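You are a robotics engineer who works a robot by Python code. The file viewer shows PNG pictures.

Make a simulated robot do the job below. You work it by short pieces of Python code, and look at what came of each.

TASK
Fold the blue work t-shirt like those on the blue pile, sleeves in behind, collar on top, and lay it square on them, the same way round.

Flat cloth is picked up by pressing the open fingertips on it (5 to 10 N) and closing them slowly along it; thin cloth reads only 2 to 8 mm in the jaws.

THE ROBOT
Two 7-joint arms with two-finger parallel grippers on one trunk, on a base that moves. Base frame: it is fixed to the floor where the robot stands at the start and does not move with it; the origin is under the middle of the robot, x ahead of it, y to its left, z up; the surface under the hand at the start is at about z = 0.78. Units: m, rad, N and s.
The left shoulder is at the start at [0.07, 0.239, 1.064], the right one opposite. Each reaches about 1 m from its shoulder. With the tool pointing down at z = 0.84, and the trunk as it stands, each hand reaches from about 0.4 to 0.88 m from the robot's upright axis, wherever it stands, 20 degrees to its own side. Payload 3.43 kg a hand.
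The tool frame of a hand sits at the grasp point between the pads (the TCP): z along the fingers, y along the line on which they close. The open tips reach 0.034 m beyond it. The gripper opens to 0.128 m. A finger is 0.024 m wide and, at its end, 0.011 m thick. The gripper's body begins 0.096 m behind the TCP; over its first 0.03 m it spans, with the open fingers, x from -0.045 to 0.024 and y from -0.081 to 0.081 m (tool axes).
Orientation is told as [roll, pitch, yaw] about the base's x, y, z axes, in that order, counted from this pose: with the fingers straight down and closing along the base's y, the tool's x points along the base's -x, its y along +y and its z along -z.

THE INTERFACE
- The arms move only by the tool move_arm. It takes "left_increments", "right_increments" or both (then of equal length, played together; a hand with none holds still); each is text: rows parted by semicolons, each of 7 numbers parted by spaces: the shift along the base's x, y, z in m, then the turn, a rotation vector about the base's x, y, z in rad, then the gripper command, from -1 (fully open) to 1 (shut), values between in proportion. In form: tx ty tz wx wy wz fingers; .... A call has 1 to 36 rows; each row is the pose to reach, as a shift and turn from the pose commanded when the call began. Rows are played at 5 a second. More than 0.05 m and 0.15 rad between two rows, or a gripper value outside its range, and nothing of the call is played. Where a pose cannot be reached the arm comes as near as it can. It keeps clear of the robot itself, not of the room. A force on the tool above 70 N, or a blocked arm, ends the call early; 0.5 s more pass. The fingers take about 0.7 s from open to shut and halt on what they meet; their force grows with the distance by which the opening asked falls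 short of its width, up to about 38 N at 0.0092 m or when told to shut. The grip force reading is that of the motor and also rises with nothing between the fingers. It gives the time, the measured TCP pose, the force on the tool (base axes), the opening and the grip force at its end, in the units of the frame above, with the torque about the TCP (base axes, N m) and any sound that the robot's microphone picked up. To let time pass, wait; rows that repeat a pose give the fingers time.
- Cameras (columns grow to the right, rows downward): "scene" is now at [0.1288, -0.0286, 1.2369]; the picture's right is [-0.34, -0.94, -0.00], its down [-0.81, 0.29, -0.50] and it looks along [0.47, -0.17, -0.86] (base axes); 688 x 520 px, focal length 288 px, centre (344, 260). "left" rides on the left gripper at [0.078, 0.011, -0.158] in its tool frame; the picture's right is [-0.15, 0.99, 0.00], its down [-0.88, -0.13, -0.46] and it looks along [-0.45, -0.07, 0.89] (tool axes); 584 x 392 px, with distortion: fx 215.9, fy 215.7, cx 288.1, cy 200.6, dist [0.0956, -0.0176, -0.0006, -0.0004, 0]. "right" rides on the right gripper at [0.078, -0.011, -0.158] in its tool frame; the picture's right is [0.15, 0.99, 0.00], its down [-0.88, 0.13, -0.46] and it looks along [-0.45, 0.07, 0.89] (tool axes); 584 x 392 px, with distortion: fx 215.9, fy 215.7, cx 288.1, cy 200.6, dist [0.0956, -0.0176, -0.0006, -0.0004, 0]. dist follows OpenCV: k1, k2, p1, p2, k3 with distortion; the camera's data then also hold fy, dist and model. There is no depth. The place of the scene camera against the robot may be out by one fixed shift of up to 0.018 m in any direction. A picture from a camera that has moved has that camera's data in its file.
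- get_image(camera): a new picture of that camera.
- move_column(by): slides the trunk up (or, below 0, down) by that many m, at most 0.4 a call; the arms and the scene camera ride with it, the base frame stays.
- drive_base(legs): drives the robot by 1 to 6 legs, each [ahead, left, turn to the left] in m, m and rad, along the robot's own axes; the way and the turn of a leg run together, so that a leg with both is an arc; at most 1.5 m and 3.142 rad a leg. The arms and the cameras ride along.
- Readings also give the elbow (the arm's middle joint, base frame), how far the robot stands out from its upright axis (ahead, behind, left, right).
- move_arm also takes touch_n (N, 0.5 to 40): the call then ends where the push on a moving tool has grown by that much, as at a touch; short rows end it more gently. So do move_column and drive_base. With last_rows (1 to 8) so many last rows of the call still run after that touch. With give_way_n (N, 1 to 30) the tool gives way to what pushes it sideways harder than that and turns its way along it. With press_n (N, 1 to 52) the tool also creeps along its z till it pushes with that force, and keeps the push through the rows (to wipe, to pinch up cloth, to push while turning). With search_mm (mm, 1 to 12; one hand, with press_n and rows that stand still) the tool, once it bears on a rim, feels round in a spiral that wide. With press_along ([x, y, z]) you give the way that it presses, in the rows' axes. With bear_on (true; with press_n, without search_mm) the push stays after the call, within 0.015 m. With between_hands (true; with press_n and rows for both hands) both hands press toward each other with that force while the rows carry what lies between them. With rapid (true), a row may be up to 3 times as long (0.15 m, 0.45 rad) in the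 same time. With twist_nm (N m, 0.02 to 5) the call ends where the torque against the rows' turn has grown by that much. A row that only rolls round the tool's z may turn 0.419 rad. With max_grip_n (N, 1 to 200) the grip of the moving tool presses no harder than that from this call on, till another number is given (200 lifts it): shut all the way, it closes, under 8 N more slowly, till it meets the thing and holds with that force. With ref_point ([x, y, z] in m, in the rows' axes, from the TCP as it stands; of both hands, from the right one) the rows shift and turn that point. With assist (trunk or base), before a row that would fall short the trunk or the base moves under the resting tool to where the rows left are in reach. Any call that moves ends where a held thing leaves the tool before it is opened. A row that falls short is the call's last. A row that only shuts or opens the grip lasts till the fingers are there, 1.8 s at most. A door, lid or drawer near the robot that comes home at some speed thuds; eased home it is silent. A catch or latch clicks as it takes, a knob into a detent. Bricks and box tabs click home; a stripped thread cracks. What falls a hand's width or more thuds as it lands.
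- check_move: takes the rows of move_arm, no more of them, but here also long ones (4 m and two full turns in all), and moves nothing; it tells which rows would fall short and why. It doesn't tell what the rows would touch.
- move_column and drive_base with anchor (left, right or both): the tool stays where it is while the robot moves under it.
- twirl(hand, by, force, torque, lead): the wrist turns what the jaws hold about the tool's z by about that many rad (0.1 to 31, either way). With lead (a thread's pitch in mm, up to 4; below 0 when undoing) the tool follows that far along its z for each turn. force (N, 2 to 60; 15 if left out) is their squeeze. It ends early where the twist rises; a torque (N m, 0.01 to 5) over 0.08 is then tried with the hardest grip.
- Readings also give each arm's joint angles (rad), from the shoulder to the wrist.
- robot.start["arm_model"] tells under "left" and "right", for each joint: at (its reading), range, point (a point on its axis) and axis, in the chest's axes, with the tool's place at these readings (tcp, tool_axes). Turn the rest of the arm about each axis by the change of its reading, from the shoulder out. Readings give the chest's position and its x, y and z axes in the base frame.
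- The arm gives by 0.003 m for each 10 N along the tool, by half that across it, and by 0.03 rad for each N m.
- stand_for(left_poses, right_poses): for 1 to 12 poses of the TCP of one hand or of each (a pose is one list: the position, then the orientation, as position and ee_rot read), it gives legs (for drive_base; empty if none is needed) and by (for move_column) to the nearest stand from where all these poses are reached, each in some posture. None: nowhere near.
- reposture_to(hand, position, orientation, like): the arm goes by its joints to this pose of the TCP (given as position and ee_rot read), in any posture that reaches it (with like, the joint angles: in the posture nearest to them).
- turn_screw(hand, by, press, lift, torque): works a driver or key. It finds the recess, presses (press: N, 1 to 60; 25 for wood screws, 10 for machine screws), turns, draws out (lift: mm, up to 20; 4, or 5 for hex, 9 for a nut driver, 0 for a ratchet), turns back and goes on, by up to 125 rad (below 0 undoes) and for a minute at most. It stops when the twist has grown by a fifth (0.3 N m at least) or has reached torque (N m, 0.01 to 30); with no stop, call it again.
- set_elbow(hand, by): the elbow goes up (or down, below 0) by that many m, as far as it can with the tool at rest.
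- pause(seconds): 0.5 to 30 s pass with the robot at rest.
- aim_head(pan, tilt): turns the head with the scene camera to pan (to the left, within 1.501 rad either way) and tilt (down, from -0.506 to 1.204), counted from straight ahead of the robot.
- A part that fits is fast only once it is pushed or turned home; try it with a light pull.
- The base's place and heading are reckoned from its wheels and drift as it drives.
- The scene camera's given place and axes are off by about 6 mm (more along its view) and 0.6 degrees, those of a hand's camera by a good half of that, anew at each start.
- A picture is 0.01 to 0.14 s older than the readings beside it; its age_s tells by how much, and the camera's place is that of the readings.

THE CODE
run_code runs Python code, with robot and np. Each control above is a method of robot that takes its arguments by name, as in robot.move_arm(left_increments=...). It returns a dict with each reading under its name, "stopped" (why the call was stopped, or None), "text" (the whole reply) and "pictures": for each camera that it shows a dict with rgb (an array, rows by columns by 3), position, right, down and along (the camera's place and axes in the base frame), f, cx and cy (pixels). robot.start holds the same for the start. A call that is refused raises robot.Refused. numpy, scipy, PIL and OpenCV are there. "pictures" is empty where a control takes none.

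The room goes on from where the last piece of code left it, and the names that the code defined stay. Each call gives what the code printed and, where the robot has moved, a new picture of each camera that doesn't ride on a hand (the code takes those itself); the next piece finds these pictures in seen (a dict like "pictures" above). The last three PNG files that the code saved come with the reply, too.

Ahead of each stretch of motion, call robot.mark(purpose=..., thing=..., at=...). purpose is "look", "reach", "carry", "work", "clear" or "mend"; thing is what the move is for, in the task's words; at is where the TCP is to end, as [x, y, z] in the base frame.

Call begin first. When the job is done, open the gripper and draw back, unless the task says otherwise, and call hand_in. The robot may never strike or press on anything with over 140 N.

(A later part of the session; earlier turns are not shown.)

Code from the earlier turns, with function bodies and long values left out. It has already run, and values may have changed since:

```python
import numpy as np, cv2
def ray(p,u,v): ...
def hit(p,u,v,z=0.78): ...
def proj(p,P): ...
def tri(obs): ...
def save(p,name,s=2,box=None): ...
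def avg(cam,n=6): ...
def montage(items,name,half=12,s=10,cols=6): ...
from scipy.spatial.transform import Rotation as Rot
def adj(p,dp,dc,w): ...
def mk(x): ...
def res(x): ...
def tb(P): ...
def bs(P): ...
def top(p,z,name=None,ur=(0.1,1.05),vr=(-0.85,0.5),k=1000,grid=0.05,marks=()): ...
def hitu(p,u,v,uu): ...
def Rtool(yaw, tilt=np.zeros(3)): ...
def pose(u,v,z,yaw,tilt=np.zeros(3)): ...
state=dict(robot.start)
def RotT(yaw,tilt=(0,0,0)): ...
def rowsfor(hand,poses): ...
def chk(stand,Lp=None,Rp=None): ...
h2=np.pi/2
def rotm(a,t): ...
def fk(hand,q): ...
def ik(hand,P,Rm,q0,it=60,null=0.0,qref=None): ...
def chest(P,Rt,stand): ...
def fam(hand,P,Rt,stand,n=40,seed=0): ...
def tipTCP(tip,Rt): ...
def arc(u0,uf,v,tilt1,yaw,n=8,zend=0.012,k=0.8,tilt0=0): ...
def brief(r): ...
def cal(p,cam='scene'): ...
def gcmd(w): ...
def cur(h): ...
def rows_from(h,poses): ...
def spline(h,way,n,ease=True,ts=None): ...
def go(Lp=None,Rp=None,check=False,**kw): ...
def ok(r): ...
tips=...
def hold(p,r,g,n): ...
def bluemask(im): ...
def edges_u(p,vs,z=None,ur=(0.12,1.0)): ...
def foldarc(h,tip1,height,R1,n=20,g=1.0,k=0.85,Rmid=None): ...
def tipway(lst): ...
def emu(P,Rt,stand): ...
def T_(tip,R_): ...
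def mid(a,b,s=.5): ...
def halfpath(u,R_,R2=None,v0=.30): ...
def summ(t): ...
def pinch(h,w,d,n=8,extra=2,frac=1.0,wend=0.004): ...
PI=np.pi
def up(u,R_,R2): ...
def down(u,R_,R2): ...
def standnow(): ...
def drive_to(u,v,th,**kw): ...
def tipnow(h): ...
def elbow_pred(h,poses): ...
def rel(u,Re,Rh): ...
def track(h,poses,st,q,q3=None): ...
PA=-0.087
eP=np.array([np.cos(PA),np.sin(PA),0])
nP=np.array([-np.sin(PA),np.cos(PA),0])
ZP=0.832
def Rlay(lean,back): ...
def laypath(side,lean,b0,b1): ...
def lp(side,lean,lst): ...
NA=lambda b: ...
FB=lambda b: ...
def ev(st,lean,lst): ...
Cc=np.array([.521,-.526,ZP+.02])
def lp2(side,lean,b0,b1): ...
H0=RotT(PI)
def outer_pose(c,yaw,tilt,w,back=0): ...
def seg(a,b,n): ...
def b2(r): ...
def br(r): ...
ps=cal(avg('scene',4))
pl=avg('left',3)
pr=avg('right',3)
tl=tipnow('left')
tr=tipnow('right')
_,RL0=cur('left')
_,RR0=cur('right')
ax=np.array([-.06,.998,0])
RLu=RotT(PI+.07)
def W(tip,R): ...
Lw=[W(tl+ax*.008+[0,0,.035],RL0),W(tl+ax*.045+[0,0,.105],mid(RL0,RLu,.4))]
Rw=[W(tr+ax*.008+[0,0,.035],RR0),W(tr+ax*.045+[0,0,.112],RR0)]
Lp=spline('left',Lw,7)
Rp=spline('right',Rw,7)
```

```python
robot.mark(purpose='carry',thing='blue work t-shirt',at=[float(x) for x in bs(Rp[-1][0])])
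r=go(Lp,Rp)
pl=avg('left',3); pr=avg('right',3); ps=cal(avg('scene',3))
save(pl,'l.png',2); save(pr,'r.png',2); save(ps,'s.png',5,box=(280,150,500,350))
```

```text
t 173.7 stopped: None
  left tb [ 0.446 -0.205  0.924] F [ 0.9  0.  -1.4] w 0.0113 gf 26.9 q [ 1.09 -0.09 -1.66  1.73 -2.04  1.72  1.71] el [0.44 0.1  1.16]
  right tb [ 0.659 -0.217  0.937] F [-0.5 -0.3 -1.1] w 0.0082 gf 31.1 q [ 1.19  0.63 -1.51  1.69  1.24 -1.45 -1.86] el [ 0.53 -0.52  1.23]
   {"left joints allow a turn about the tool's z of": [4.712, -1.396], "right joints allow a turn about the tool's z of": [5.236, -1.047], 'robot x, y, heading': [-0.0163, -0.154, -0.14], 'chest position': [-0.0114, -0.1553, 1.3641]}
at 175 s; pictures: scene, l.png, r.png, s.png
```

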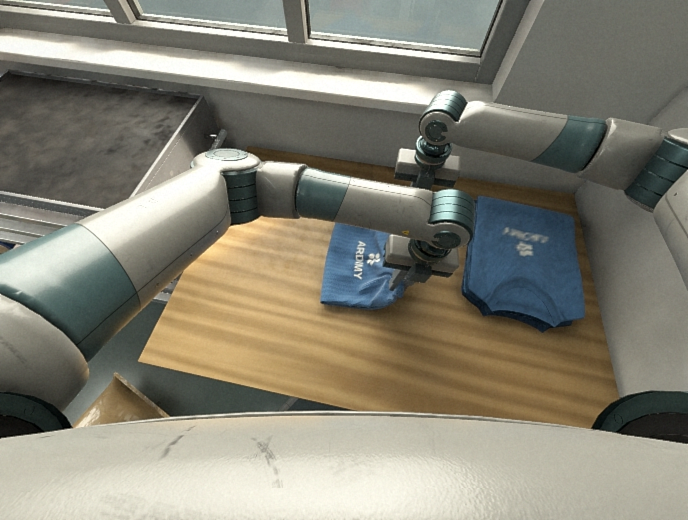

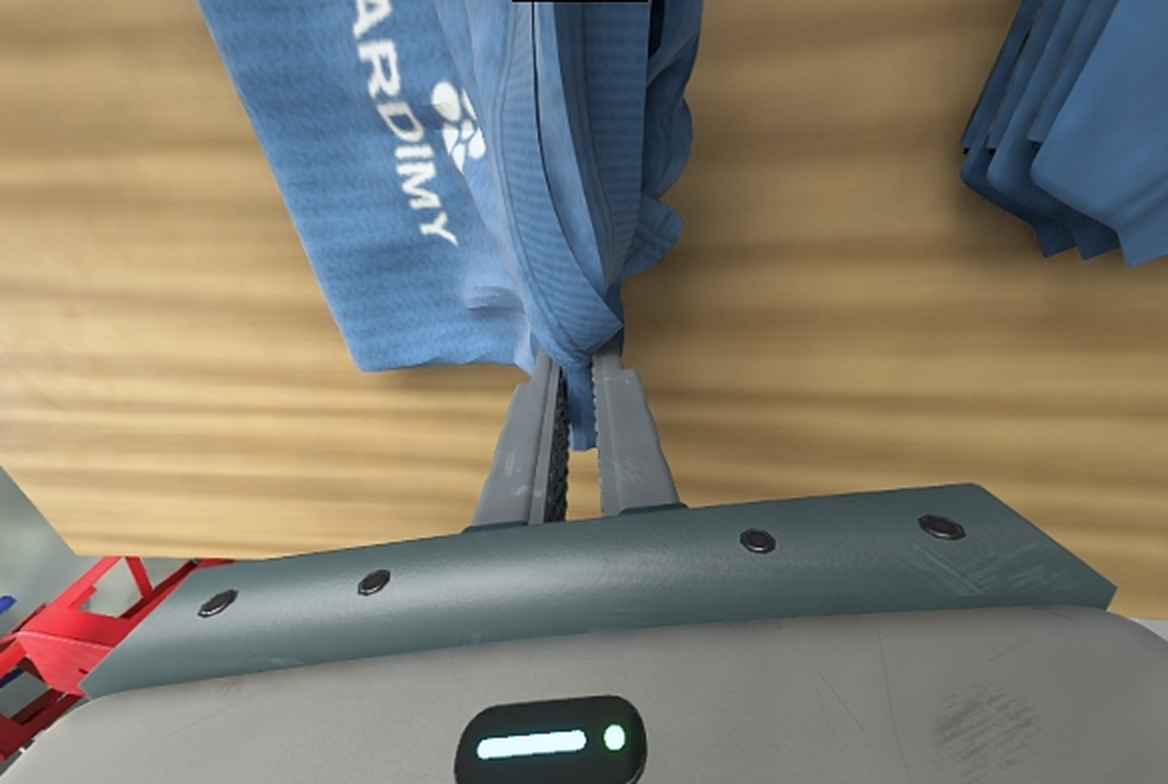

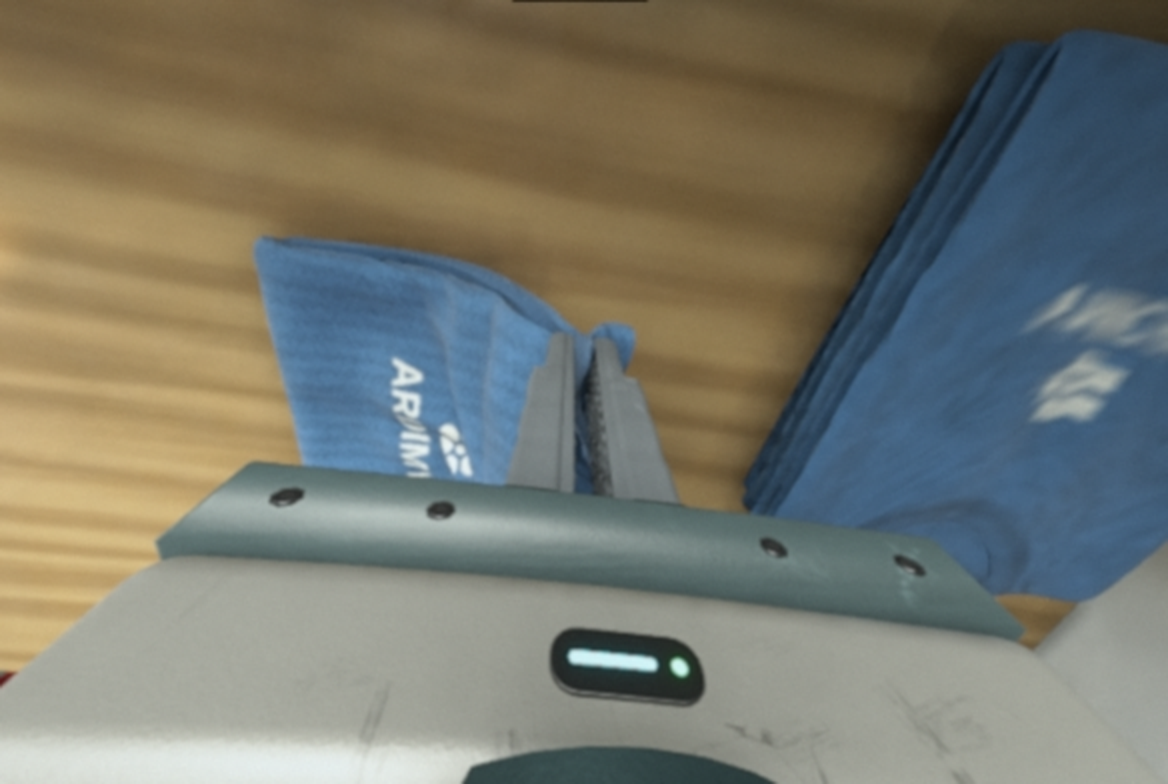

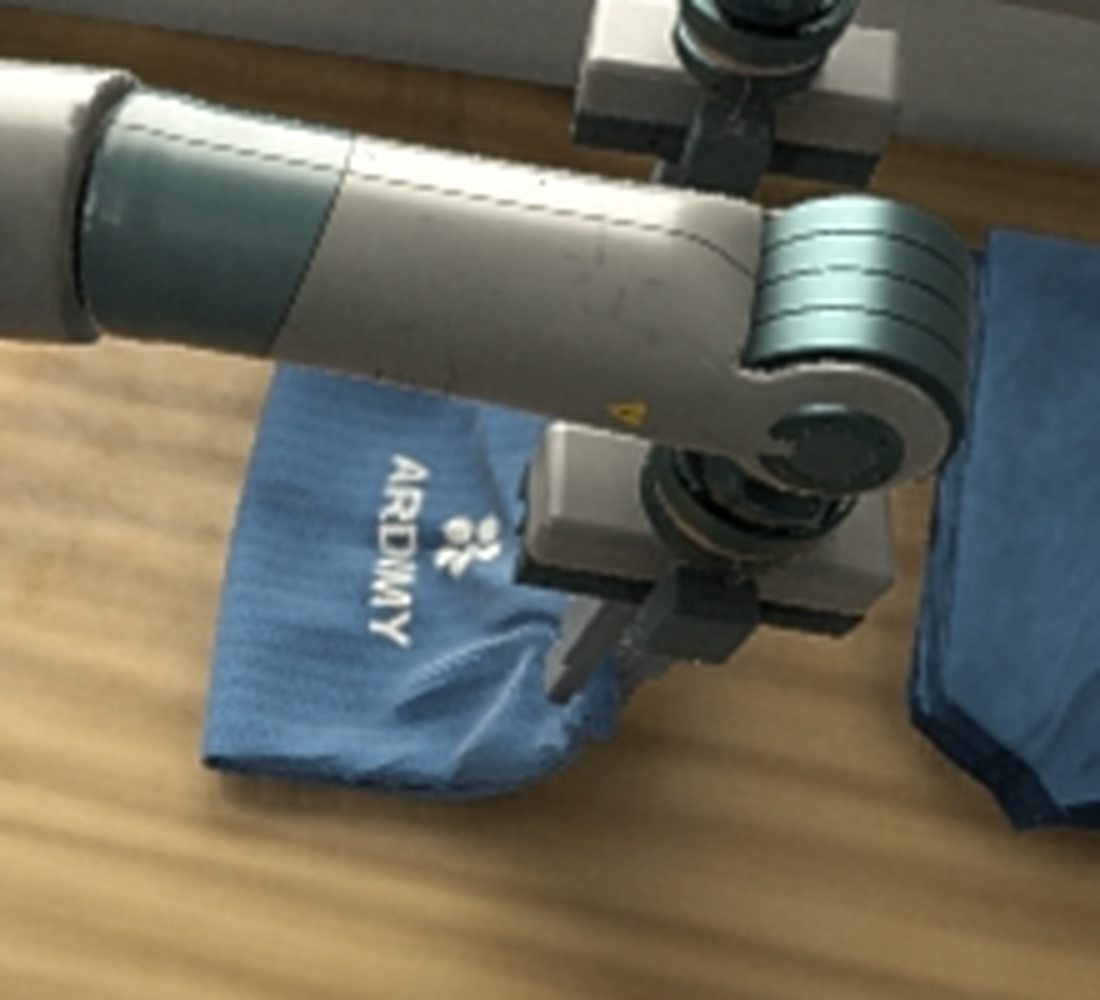

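```python
def Rg(phi,lean,back): return Rot.from_rotvec([0,0,phi-PA])*Rlay(lean,back)
print(Rlay(.3,0).apply([0,0,-1]),Rlay(0,.3).apply([0,0,-1]))
def pair(C,phi,ll,lr,back,hang=1.0,dl=.094,dr=.118,sk=.013):
    C=np.array(C,float); a=np.array([np.cos(phi),np.sin(phi),0]); n=np.array([-a[1],a[0],0])
    up=np.array([0,0,1.])*np.sin(hang*h2)-a*np.cos(hang*h2)
    return W(C+dl*n-sk*up,Rg(phi,ll,back)),W(C-dr*n+sk*up,Rg(phi,lr,back))
D=np.pi/180
A2=[pair((.539,-.13,.98),93*D,0,0,0,.8),pair((.54,-.065,1.06),89*D,0.03,0.03,.05),pair((.585,-.05,1.12),63*D,.15,.15,.25),pair((.64,-.06,1.13),35*D,.3,.3,.4)]
LA=spline('left',[a for a,b in A2],20); RA=spline('right',[b for a,b in A2],20)
def steps(P,h):
    p,R=cur(h); o=[]
    for q in P: o.append((np.linalg.norm(q[0]-p),(q[1]*R.inv()).magnitude())); p,R=q[0],q[1]
    return np.array(o).max(0)
print(steps(LA,'left'),steps(RA,'right'))
print(go(LA,RA,check=True)['text'][:600])
for h,P in (('left',LA),('right',RA)):
    e=elbow_pred(h,P); print(h,type(e),len(e)); print(e[-1] if not isinstance(e,tuple) else [np.array(x)[-1] for x in e])
```

```text
[-0.026 -0.294 -0.955] [ 0.294 -0.026 -0.955]
[0.035 0.104] [0.039 0.107]
check: every row is in reach
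every row is in reach
left <class 'tuple'> 2
[array([0.402, 0.349, 1.382]), np.float64(0.64950175670841)]
right <class 'tuple'> 2
[array([ 0.559, -0.494,  1.363]), np.float64(-0.6651204054709535)]
at 180 s; pictures: scene
```

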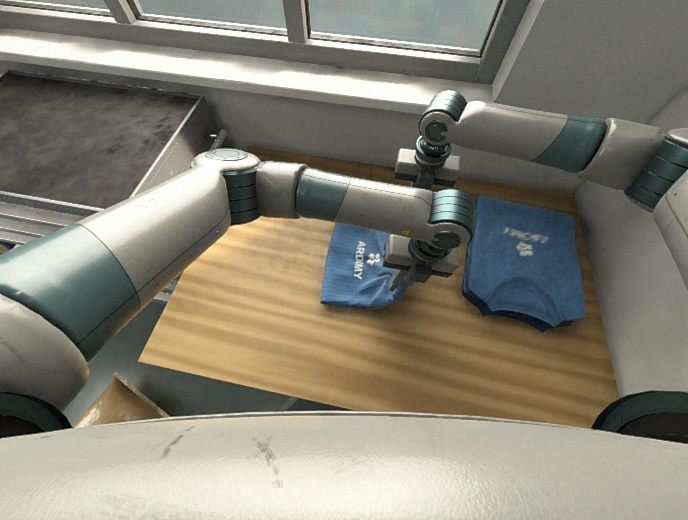

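```python
ps=cal(avg('scene',6)); pr=avg('right',4); pl=avg('left',4)
mk=[(0.81,-0.414),(0.784,-0.687),(0.50,-0.385),(0.479,-0.662),(0.447,-0.438),(0.435,-0.578)]
top(ps,ZP,'ts.png',ur=(0.40,0.86),vr=(-0.75,-0.33),k=2200,grid=0.02,marks=mk)
top(pr,ZP,'tr.png',ur=(0.40,0.86),vr=(-0.75,-0.33),k=2200,grid=0.02,marks=mk)
top(pl,ZP,'tl.png',ur=(0.40,0.86),vr=(-0.75,-0.33),k=2200,grid=0.02,marks=mk)
```

```text
at 186 s; pictures: ts.png, tr.png, tl.png
```

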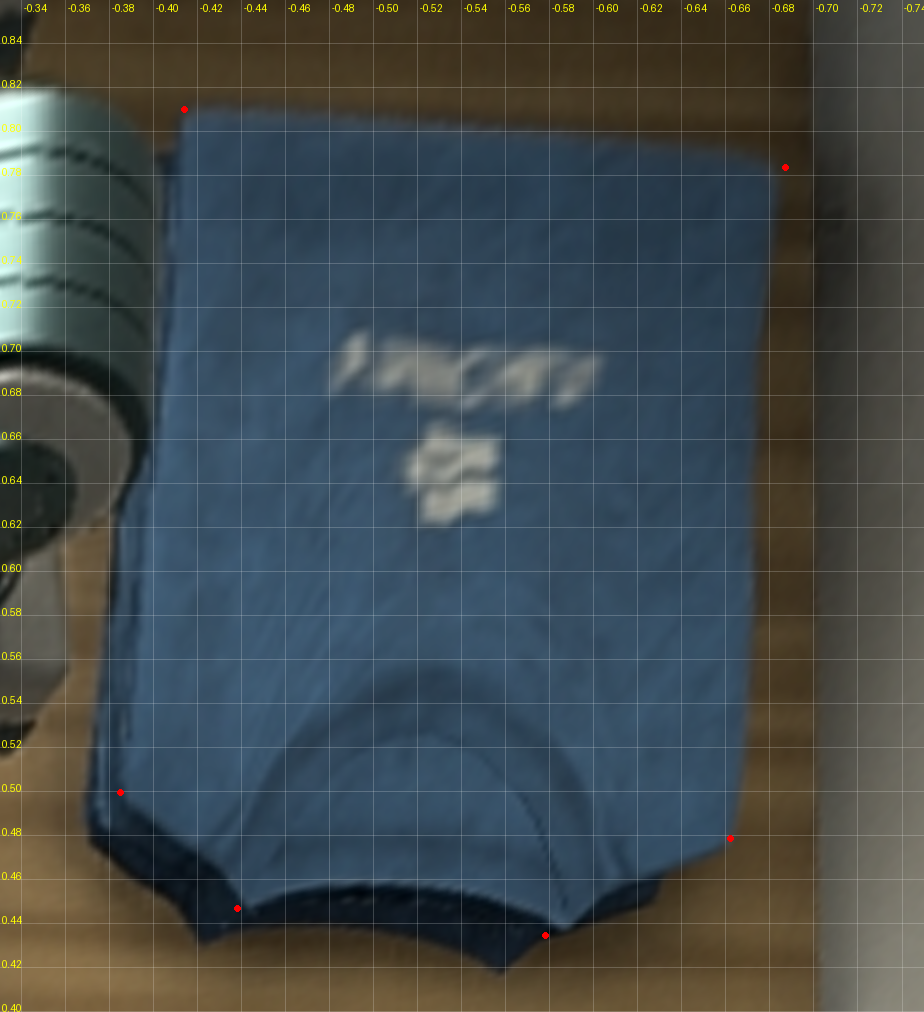

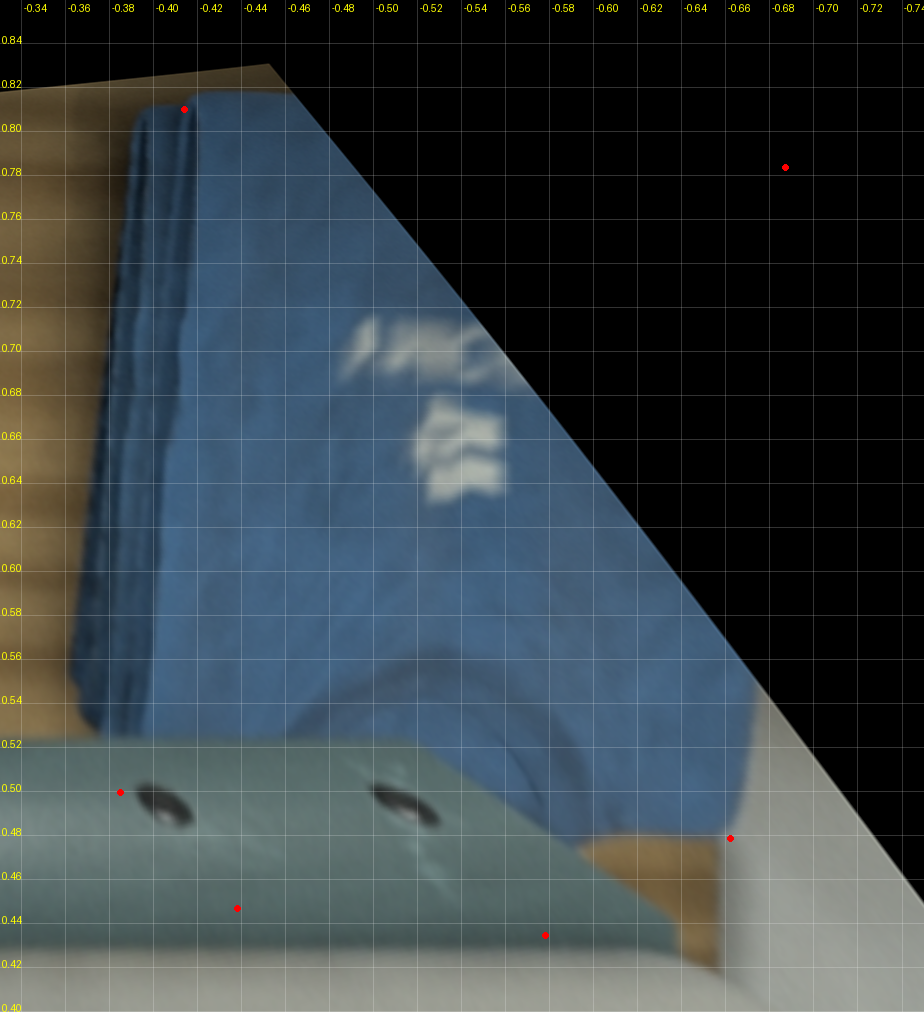

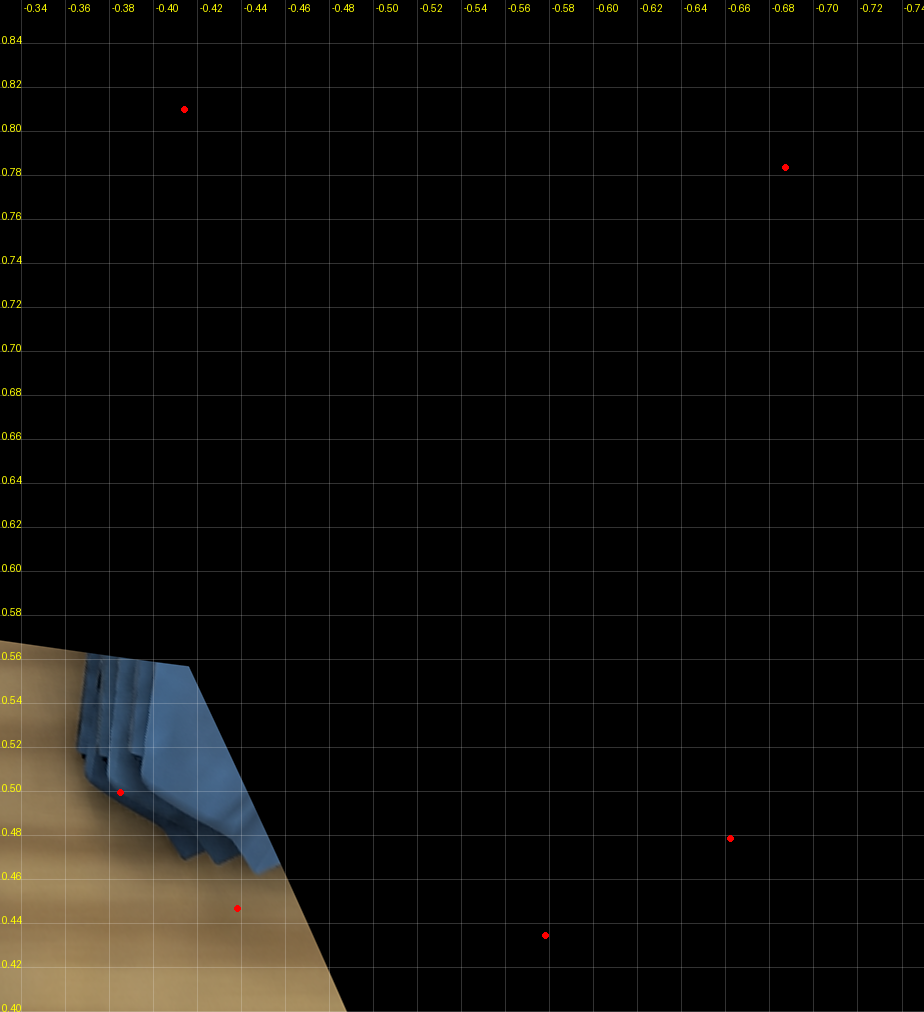

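```python
Cf=np.array([.555,-.531,ZP+.012])
def laypath(Cf,PA_=PA):
    e=np.array([np.cos(PA_),np.sin(PA_),0]); Z=np.array([0,0,1.])
    wp=[(.17,.285,.3,.3,.55,1),(.255,.262,.3,.3,.7,1),(.25,.232,.3,.3,.68,1),(.205,.203,.3,.3,.55,.9),(.15,.162,.28,.3,.38,.75),(.09,.108,.25,.27,.18,.55),(.035,.06,.2,.23,0,.3),(0.003,.03,.17,.2,-.12,.1),(0,0.004,.15,.2,-.2,0)]
    return [pair(Cf+e*s+Z*z,PA_,ll,lr,b,hg) for s,z,ll,lr,b,hg in wp]
LP=laypath(Cf)
def moved(q,s0,s1):
    R_=Rot.from_rotvec([0,0,s1[2]-s0[2]]); return (R_.apply(q[0]-[s0[0],s0[1],0])+[s1[0],s1[1],0],R_*q[1],q[2])
s0=standnow()
for s1 in [(.04,-.02,-.48),(.06,-.03,-.45),(.06,-.02,-.52)]:
    L=[moved(A2[-1][0],s0,s1)]+[a for a,b in LP]; R=[moved(A2[-1][1],s0,s1)]+[b for a,b in LP]
    o=chk((*s1,.3),L,R); print(s1, o['text'][:500] if isinstance(o,dict) else str(o)[:500])
```

```text
Traceback (most recent call last):
  File "code83", line 12, in <module>
    o=chk((*s1,.3),L,R); print(s1, o['text'][:500] if isinstance(o,dict) else str(o)[:500])
  File "code9", line 26, in chk
    if Lp: kw['left_increments']=rowsfor('left',[emu(P,r,stand) for P,r in Lp])
                                                                    ^^^
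ValueError: too many values to unpack (expected 2)
at 186 s; pictures: none, as the robot has not moved
```

```python
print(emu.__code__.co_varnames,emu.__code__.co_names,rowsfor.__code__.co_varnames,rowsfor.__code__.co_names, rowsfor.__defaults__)
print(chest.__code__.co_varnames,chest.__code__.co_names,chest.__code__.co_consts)
two=lambda P:[(q[0],q[1]) for q in P]
for s1 in [(.04,-.02,-.48),(.06,-.03,-.45),(.06,-.02,-.52)]:
    L=[moved(A2[-1][0],s0,s1)]+[a for a,b in LP]; R=[moved(A2[-1][1],s0,s1)]+[b for a,b in LP]
    o=chk((*s1,.3),two(L),two(R)); print(s1, o['text'][:700] if isinstance(o,dict) else str(o)[:700])
```

```text
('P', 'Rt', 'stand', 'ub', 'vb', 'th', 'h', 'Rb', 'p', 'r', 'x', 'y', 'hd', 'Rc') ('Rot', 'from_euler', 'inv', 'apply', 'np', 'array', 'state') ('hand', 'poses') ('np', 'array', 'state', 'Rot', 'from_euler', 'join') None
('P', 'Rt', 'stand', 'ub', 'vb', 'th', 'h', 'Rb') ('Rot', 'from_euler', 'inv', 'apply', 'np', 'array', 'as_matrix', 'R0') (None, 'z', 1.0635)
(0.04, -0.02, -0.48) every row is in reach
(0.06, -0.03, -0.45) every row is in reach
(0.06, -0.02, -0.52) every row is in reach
at 191 s; pictures: scene
```

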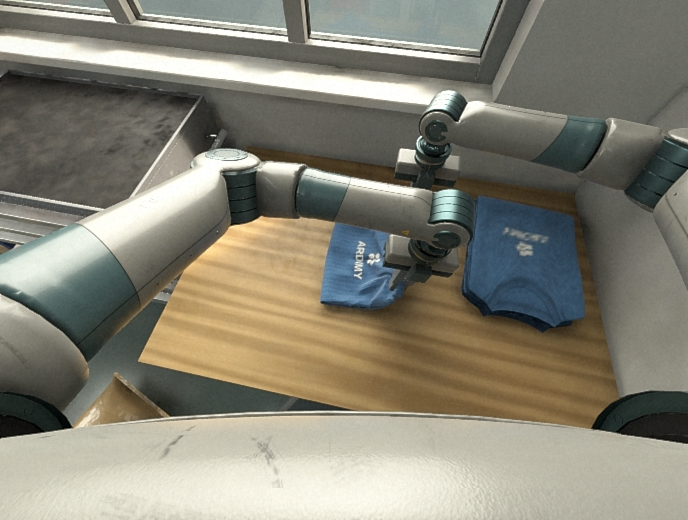

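```python
P=np.array([.6,-.2,1.0])
print(emu(P,H0,(*standnow(),.3))[0],emu(P,H0,(*standnow(),0))[0],bs(P))
for s1 in [(.04,-.02,-.48),(.06,-.03,-.45),(.06,-.02,-.52)]:
    L=[moved(A2[-1][0],s0,s1)]+[a for a,b in LP]; R=[moved(A2[-1][1],s0,s1)]+[b for a,b in LP]
    o=chk((*s1,0),two(L),two(R)); print(s1, o['text'][:700] if isinstance(o,dict) else str(o)[:700])
print([k for k in state if 'joint' in k], {k:state[k] for k in state if k in('left','right')}.keys())
try:
    print(state['right'].keys())
except Exception as e: print(list(state.keys()))
```

```text
[ 0.5   -0.387  1.001] [ 0.5   -0.387  1.301] [ 0.5   -0.387  1.   ]
(0.04, -0.02, -0.48) every row is in reach
(0.06, -0.03, -0.45) every row is in reach
(0.06, -0.02, -0.52) every row is in reach
['left_joint angles', 'right_joint angles', "left joints allow a turn about the tool's z of", "right joints allow a turn about the tool's z of"] dict_keys([])
['stopped', 'text', 'time_s', 'left_position', 'left_ee_rot', 'left_force', 'left_torque', 'left_gripper_width', 'left_gripper_force', 'left_joint angles', 'left_elbow', 'right_position', 'right_ee_rot', 'right_force', 'right_torque', 'right_gripper_width', 'right_gripper_force', 'right_joint angles', 'right_elbow', 'trunk travel left (down, up)', 'robot x, y, heading', 'stands out', 'chest position', 'chest axes', 'head pan, tilt', 'pictures', 'arm_model', "left joints allow a turn about the tool's z of", "right joints allow a turn about the tool's z of", 'left_mean force', 'right_mean force']
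at 195 s; pictures: scene
```

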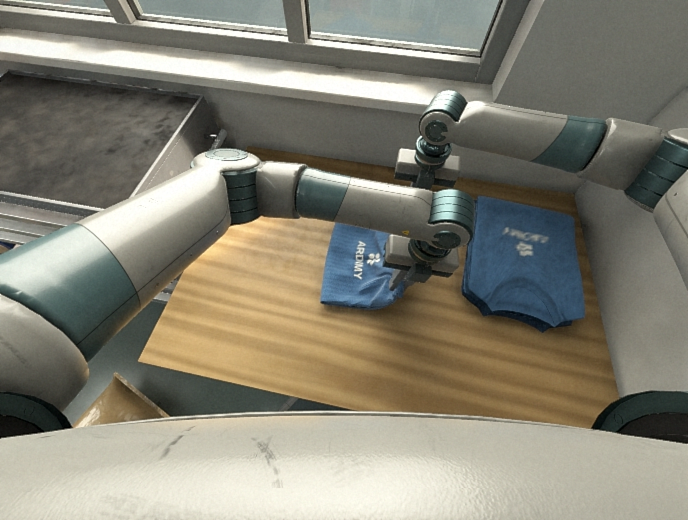

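```python
LA=spline('left',[a for a,b in A2],21); RA=spline('right',[b for a,b in A2],21)
robot.mark(purpose='carry',thing='blue work t-shirt',at=[float(x) for x in bs(RA[-1][0])])
r=go(LA,RA)
print(state['stands out'])
pl=avg('left',2); pr=avg('right',2); ps=cal(avg('scene',3))
save(pl,'l.png',2); save(pr,'r.png',2); save(ps,'s.png',3,box=(180,0,560,320))
```

```text
t 200.8 stopped: None
  left tb [0.57  0.017 1.146] F [ 1.   0.8 -0.5] w 0.0109 gf 25.3 q [ 1.6   0.5  -1.64  2.23 -2.08  1.5   0.66] el [0.41 0.35 1.38]
  right tb [ 0.691 -0.157  1.172] F [ 0.1  0.3 -1.9] w 0.0078 gf 30.2 q [ 1.45  0.56 -1.36  2.    1.03 -1.74 -0.7 ] el [ 0.56 -0.49  1.33]
   {"left joints allow a turn about the tool's z of": [4.189, -2.618], "right joints allow a turn about the tool's z of": [3.84, -2.443], 'robot x, y, heading': [-0.0163, -0.154, -0.14], 'chest position': [-0.0108, -0.1537, 1.3657]}
[0.68, 0.3, 0.48, 0.51]
at 202 s; pictures: scene, l.png, r.png, s.png
```

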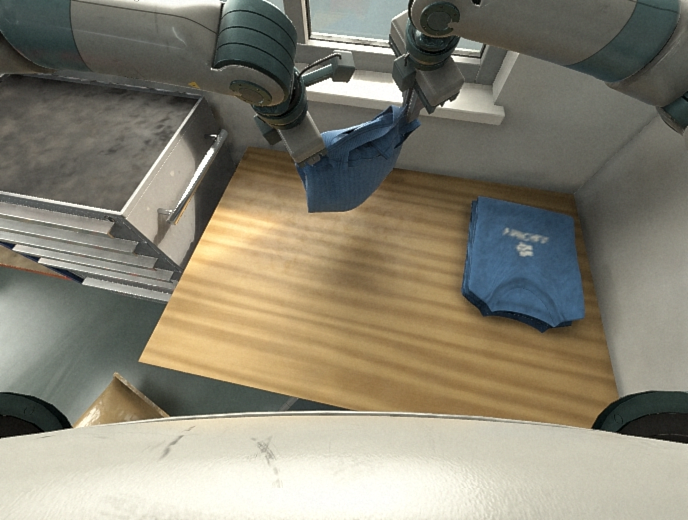

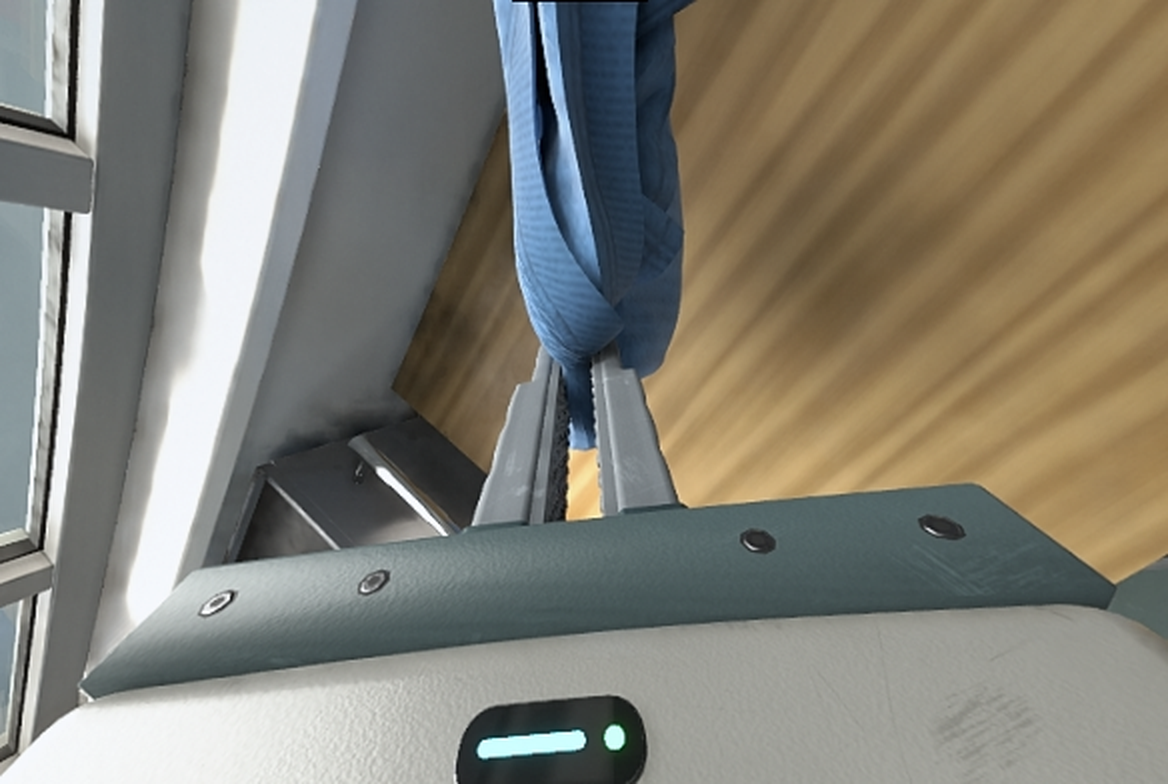

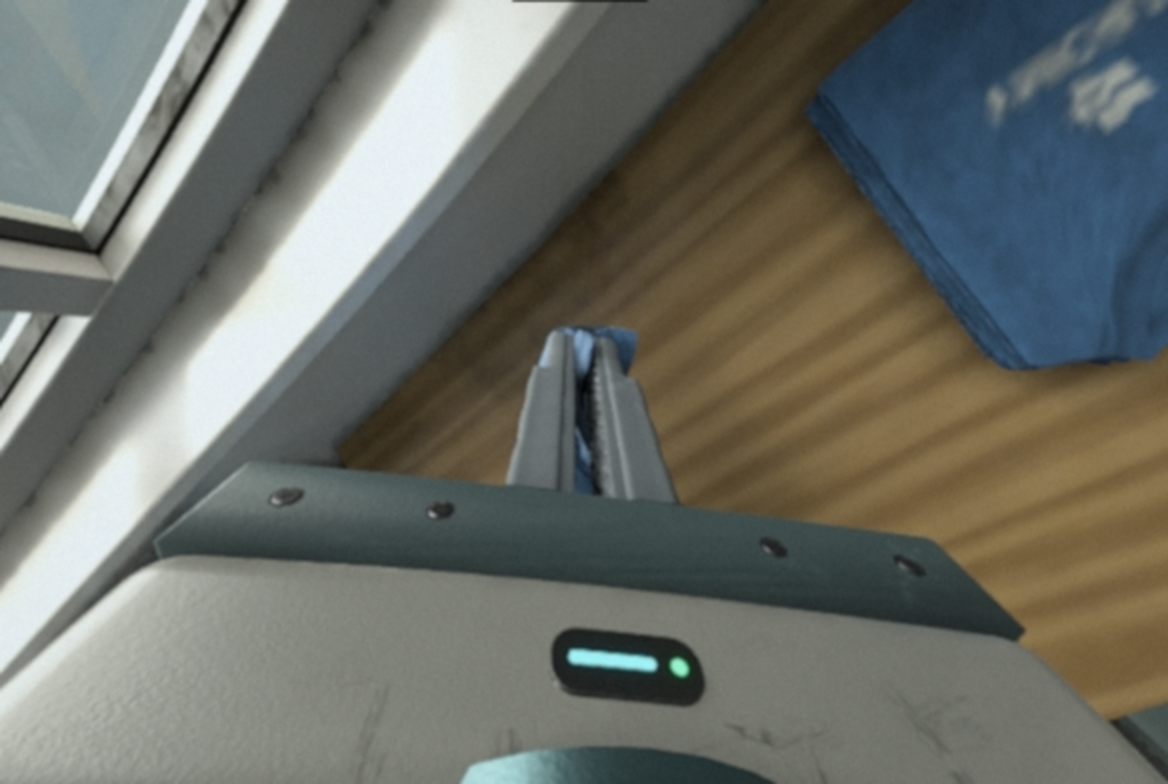

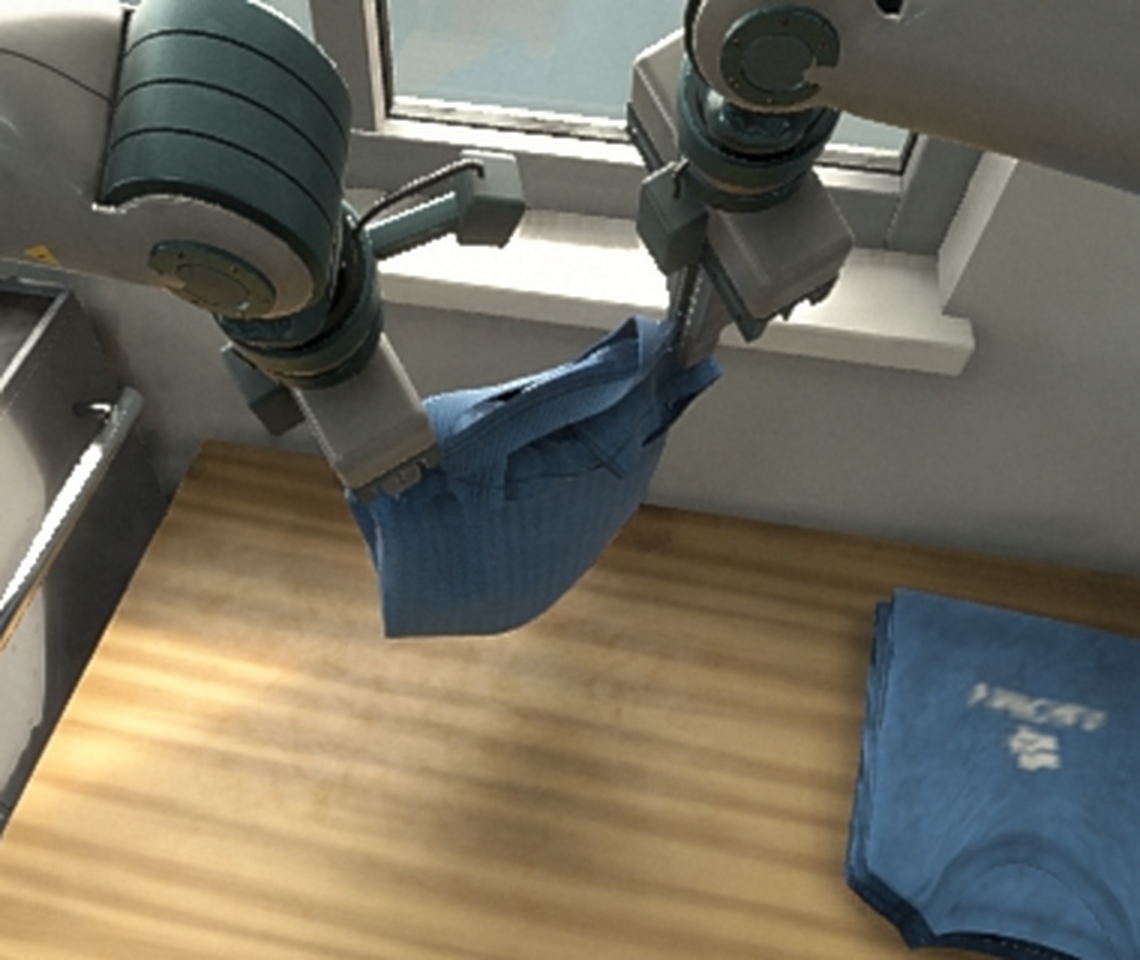

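```python
def px(x,y,s=3,box=(180,0)): return (box[0]+x/s,box[1]+y/s)
for x,y in [(388,635),(450,636),(510,630),(570,585),(640,508)]:
    print((x,y),[hit(ps,*px(x,y),z).round(3) for z in (.87,.89)])
print(tipnow('left'),tipnow('right'))
Pr=np.array(tb(np.array(state['right_elbow']))); s0=standnow(); print(Pr)
for s1 in [(.04,-.02,-.48),(.06,-.03,-.45),(.06,-.02,-.45),(.05,-.02,-.42)]:
    el=[]
    for f in np.linspace(0,1,6):
        s=tuple(np.array(s0)*(1-f)+np.array(s1)*f); el.append(moved((Pr,H0,1),s0,s)[0][1])
    L=[moved(A2[-1][0],s0,s1)]+[a for a,b in LP]; R=[moved(A2[-1][1],s0,s1)]+[b for a,b in LP]
    ER=elbow_pred('right',[moved(q,s1,s0) for q in R]); EL=elbow_pred('left',[moved(q,s1,s0) for q in L])
    print(s1,np.round(el,3)); print(' R',[round(moved((np.array(e),H0,1),s0,s1)[0][1],3) for e in ER[0]], np.round(ER[1],2)); print(' Lq',np.round(EL[1],2))
    print(' ',str(chk((*s1,.3),two(L),two(R)))[:300])
```

```text
(388, 635) [array([ 0.608, -0.148,  0.87 ]), array([ 0.593, -0.148,  0.89 ])]
(450, 636) [array([ 0.6  , -0.204,  0.87 ]), array([ 0.585, -0.203,  0.89 ])]
(510, 630) [array([ 0.599, -0.26 ,  0.87 ]), array([ 0.584, -0.257,  0.89 ])]
(570, 585) [array([ 0.644, -0.324,  0.87 ]), array([ 0.628, -0.32 ,  0.89 ])]
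(640, 508) [array([ 0.733, -0.412,  0.87 ]), array([ 0.713, -0.404,  0.89 ])]
[0.586 0.017 1.116] [ 0.707 -0.157  1.142]
[ 0.561 -0.491  1.327]
(0.04, -0.02, -0.48) [-0.491 -0.533 -0.567 -0.593 -0.609 -0.614]
 R [np.float64(-0.611), np.float64(-0.606), np.float64(-0.559), np.float64(-0.557), np.float64(-0.573), np.float64(-0.584), np.float64(-0.585), np.float64(-0.582), np.float64(-0.573), np.float64(-0.541)] [ 1.14  0.35 -1.36  0.75  1.06 -1.52 -1.52]
 Lq [ 1.2  -0.17 -1.64  0.58 -1.51  1.22 -0.49]
  {'stopped': None, 'text': 'every row is in reach', 'every row is in reach': '', 'pictures': {}}
(0.06, -0.03, -0.45) [-0.491 -0.532 -0.566 -0.592 -0.61  -0.618]
 R [np.float64(-0.615), np.float64(-0.634), np.float64(-0.597), np.float64(-0.595), np.float64(-0.607), np.float64(-0.614), np.float64(-0.615), np.float64(-0.612), np.float64(-0.604), np.float64(-0.58)] [ 1.11  0.48 -1.36  0.97  1.07 -1.56 -1.41]
 Lq [ 1.19 -0.15 -1.64  0.71 -1.56  1.22 -0.4 ]
  {'stopped': None, 'text': 'every row is in reach', 'every row is in reach': '', 'pictures': {}}
(0.06, -0.02, -0.45) [-0.491 -0.53  -0.562 -0.586 -0.602 -0.608]
 R [np.float64(-0.605), np.float64(-0.625), np.float64(-0.587), np.float64(-0.585), np.float64(-0.597), np.float64(-0.605), np.float64(-0.606), np.float64(-0.603), np.float64(-0.595), np.float64(-0.57)] [ 1.11  0.48 -1.36  0.93  1.08 -1.55 -1.43]
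 Lq [ 1.19 -0.19 -1.64  0.63 -1.54  1.22 -0.44]
  {'stopped': None, 'text': 'every row is in reach', 'every row is in reach': '', 'pictures': {}}
(0.05, -0.02, -0.42) [-0.491 -0.527 -0.557 -0.58  -0.595 -0.602]
 R [np.float64(-0.599), np.float64(-0.624), np.float64(-0.586), np.float64(-0.584), np.float64(-0.597), np.float64(-0.605), np.float64(-0.606), np.float64(-0.603), np.float64(-0.595), np.float64(-0.57)] [ 1.11  0.5  -1.36  0.92  1.09 -1.54 -1.43]
 Lq [ 1.19 -0.28 -1.64  0.45 -1.51  1.23 -0.55]
  {'stopped': None, 'text': 'every row is in reach', 'every row is in reach': '', 'pictures': {}}
at 207 s; pictures: scene
```

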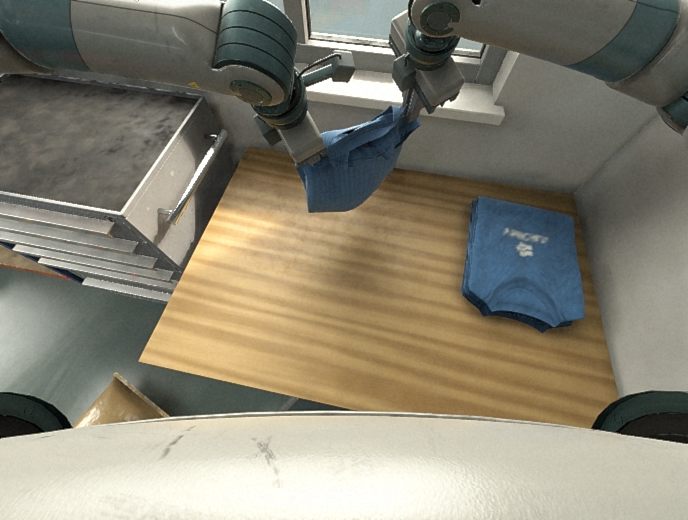

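```python
s1=(.06,-.02,-.48)
robot.mark(purpose='carry',thing='blue work t-shirt',at=[float(x) for x in bs(moved(A2[-1][1],s0,s1)[0])])
r=drive_to(*s1)
print(standnow(), r['stopped'] if isinstance(r,dict) else r)
pl=avg('left',3); pr=avg('right',3); ps=cal(avg('scene',4))
top(ps,ZP,'ts.png',ur=(0.40,0.86),vr=(-0.75,-0.33),k=2200,grid=0.02,marks=mk)
top(pr,ZP,'tr.png',ur=(0.40,0.86),vr=(-0.75,-0.33),k=2200,grid=0.02,marks=mk)
top(pl,ZP,'tl.png',ur=(0.40,0.86),vr=(-0.75,-0.33),k=2200,grid=0.02,marks=mk)
```

```text
t 209.6 stopped: None
  left tb [ 0.58  -0.22   1.147] F [ 0.6  0.3 -0.5] w 0.0109 gf 24.9 q [ 1.6   0.5  -1.64  2.23 -2.08  1.5   0.66] el [0.66 0.14 1.38]
  right tb [ 0.568 -0.431  1.173] F [ 0.8  0.2 -1.8] w 0.0074 gf 28.9 q [ 1.45  0.56 -1.36  2.    1.03 -1.74 -0.7 ] el [ 0.26 -0.61  1.33]
   {'robot x, y, heading': [0.0532, -0.0375, -0.812], 'chest position': [0.0531, -0.0405, 1.3657]}
stand [ 0.063 -0.018 -0.476]
(np.float64(0.06259828923991294), np.float64(-0.017830989435143482), -0.47550000000000003) None
at 211 s; pictures: scene, ts.png, tr.png, tl.png
```

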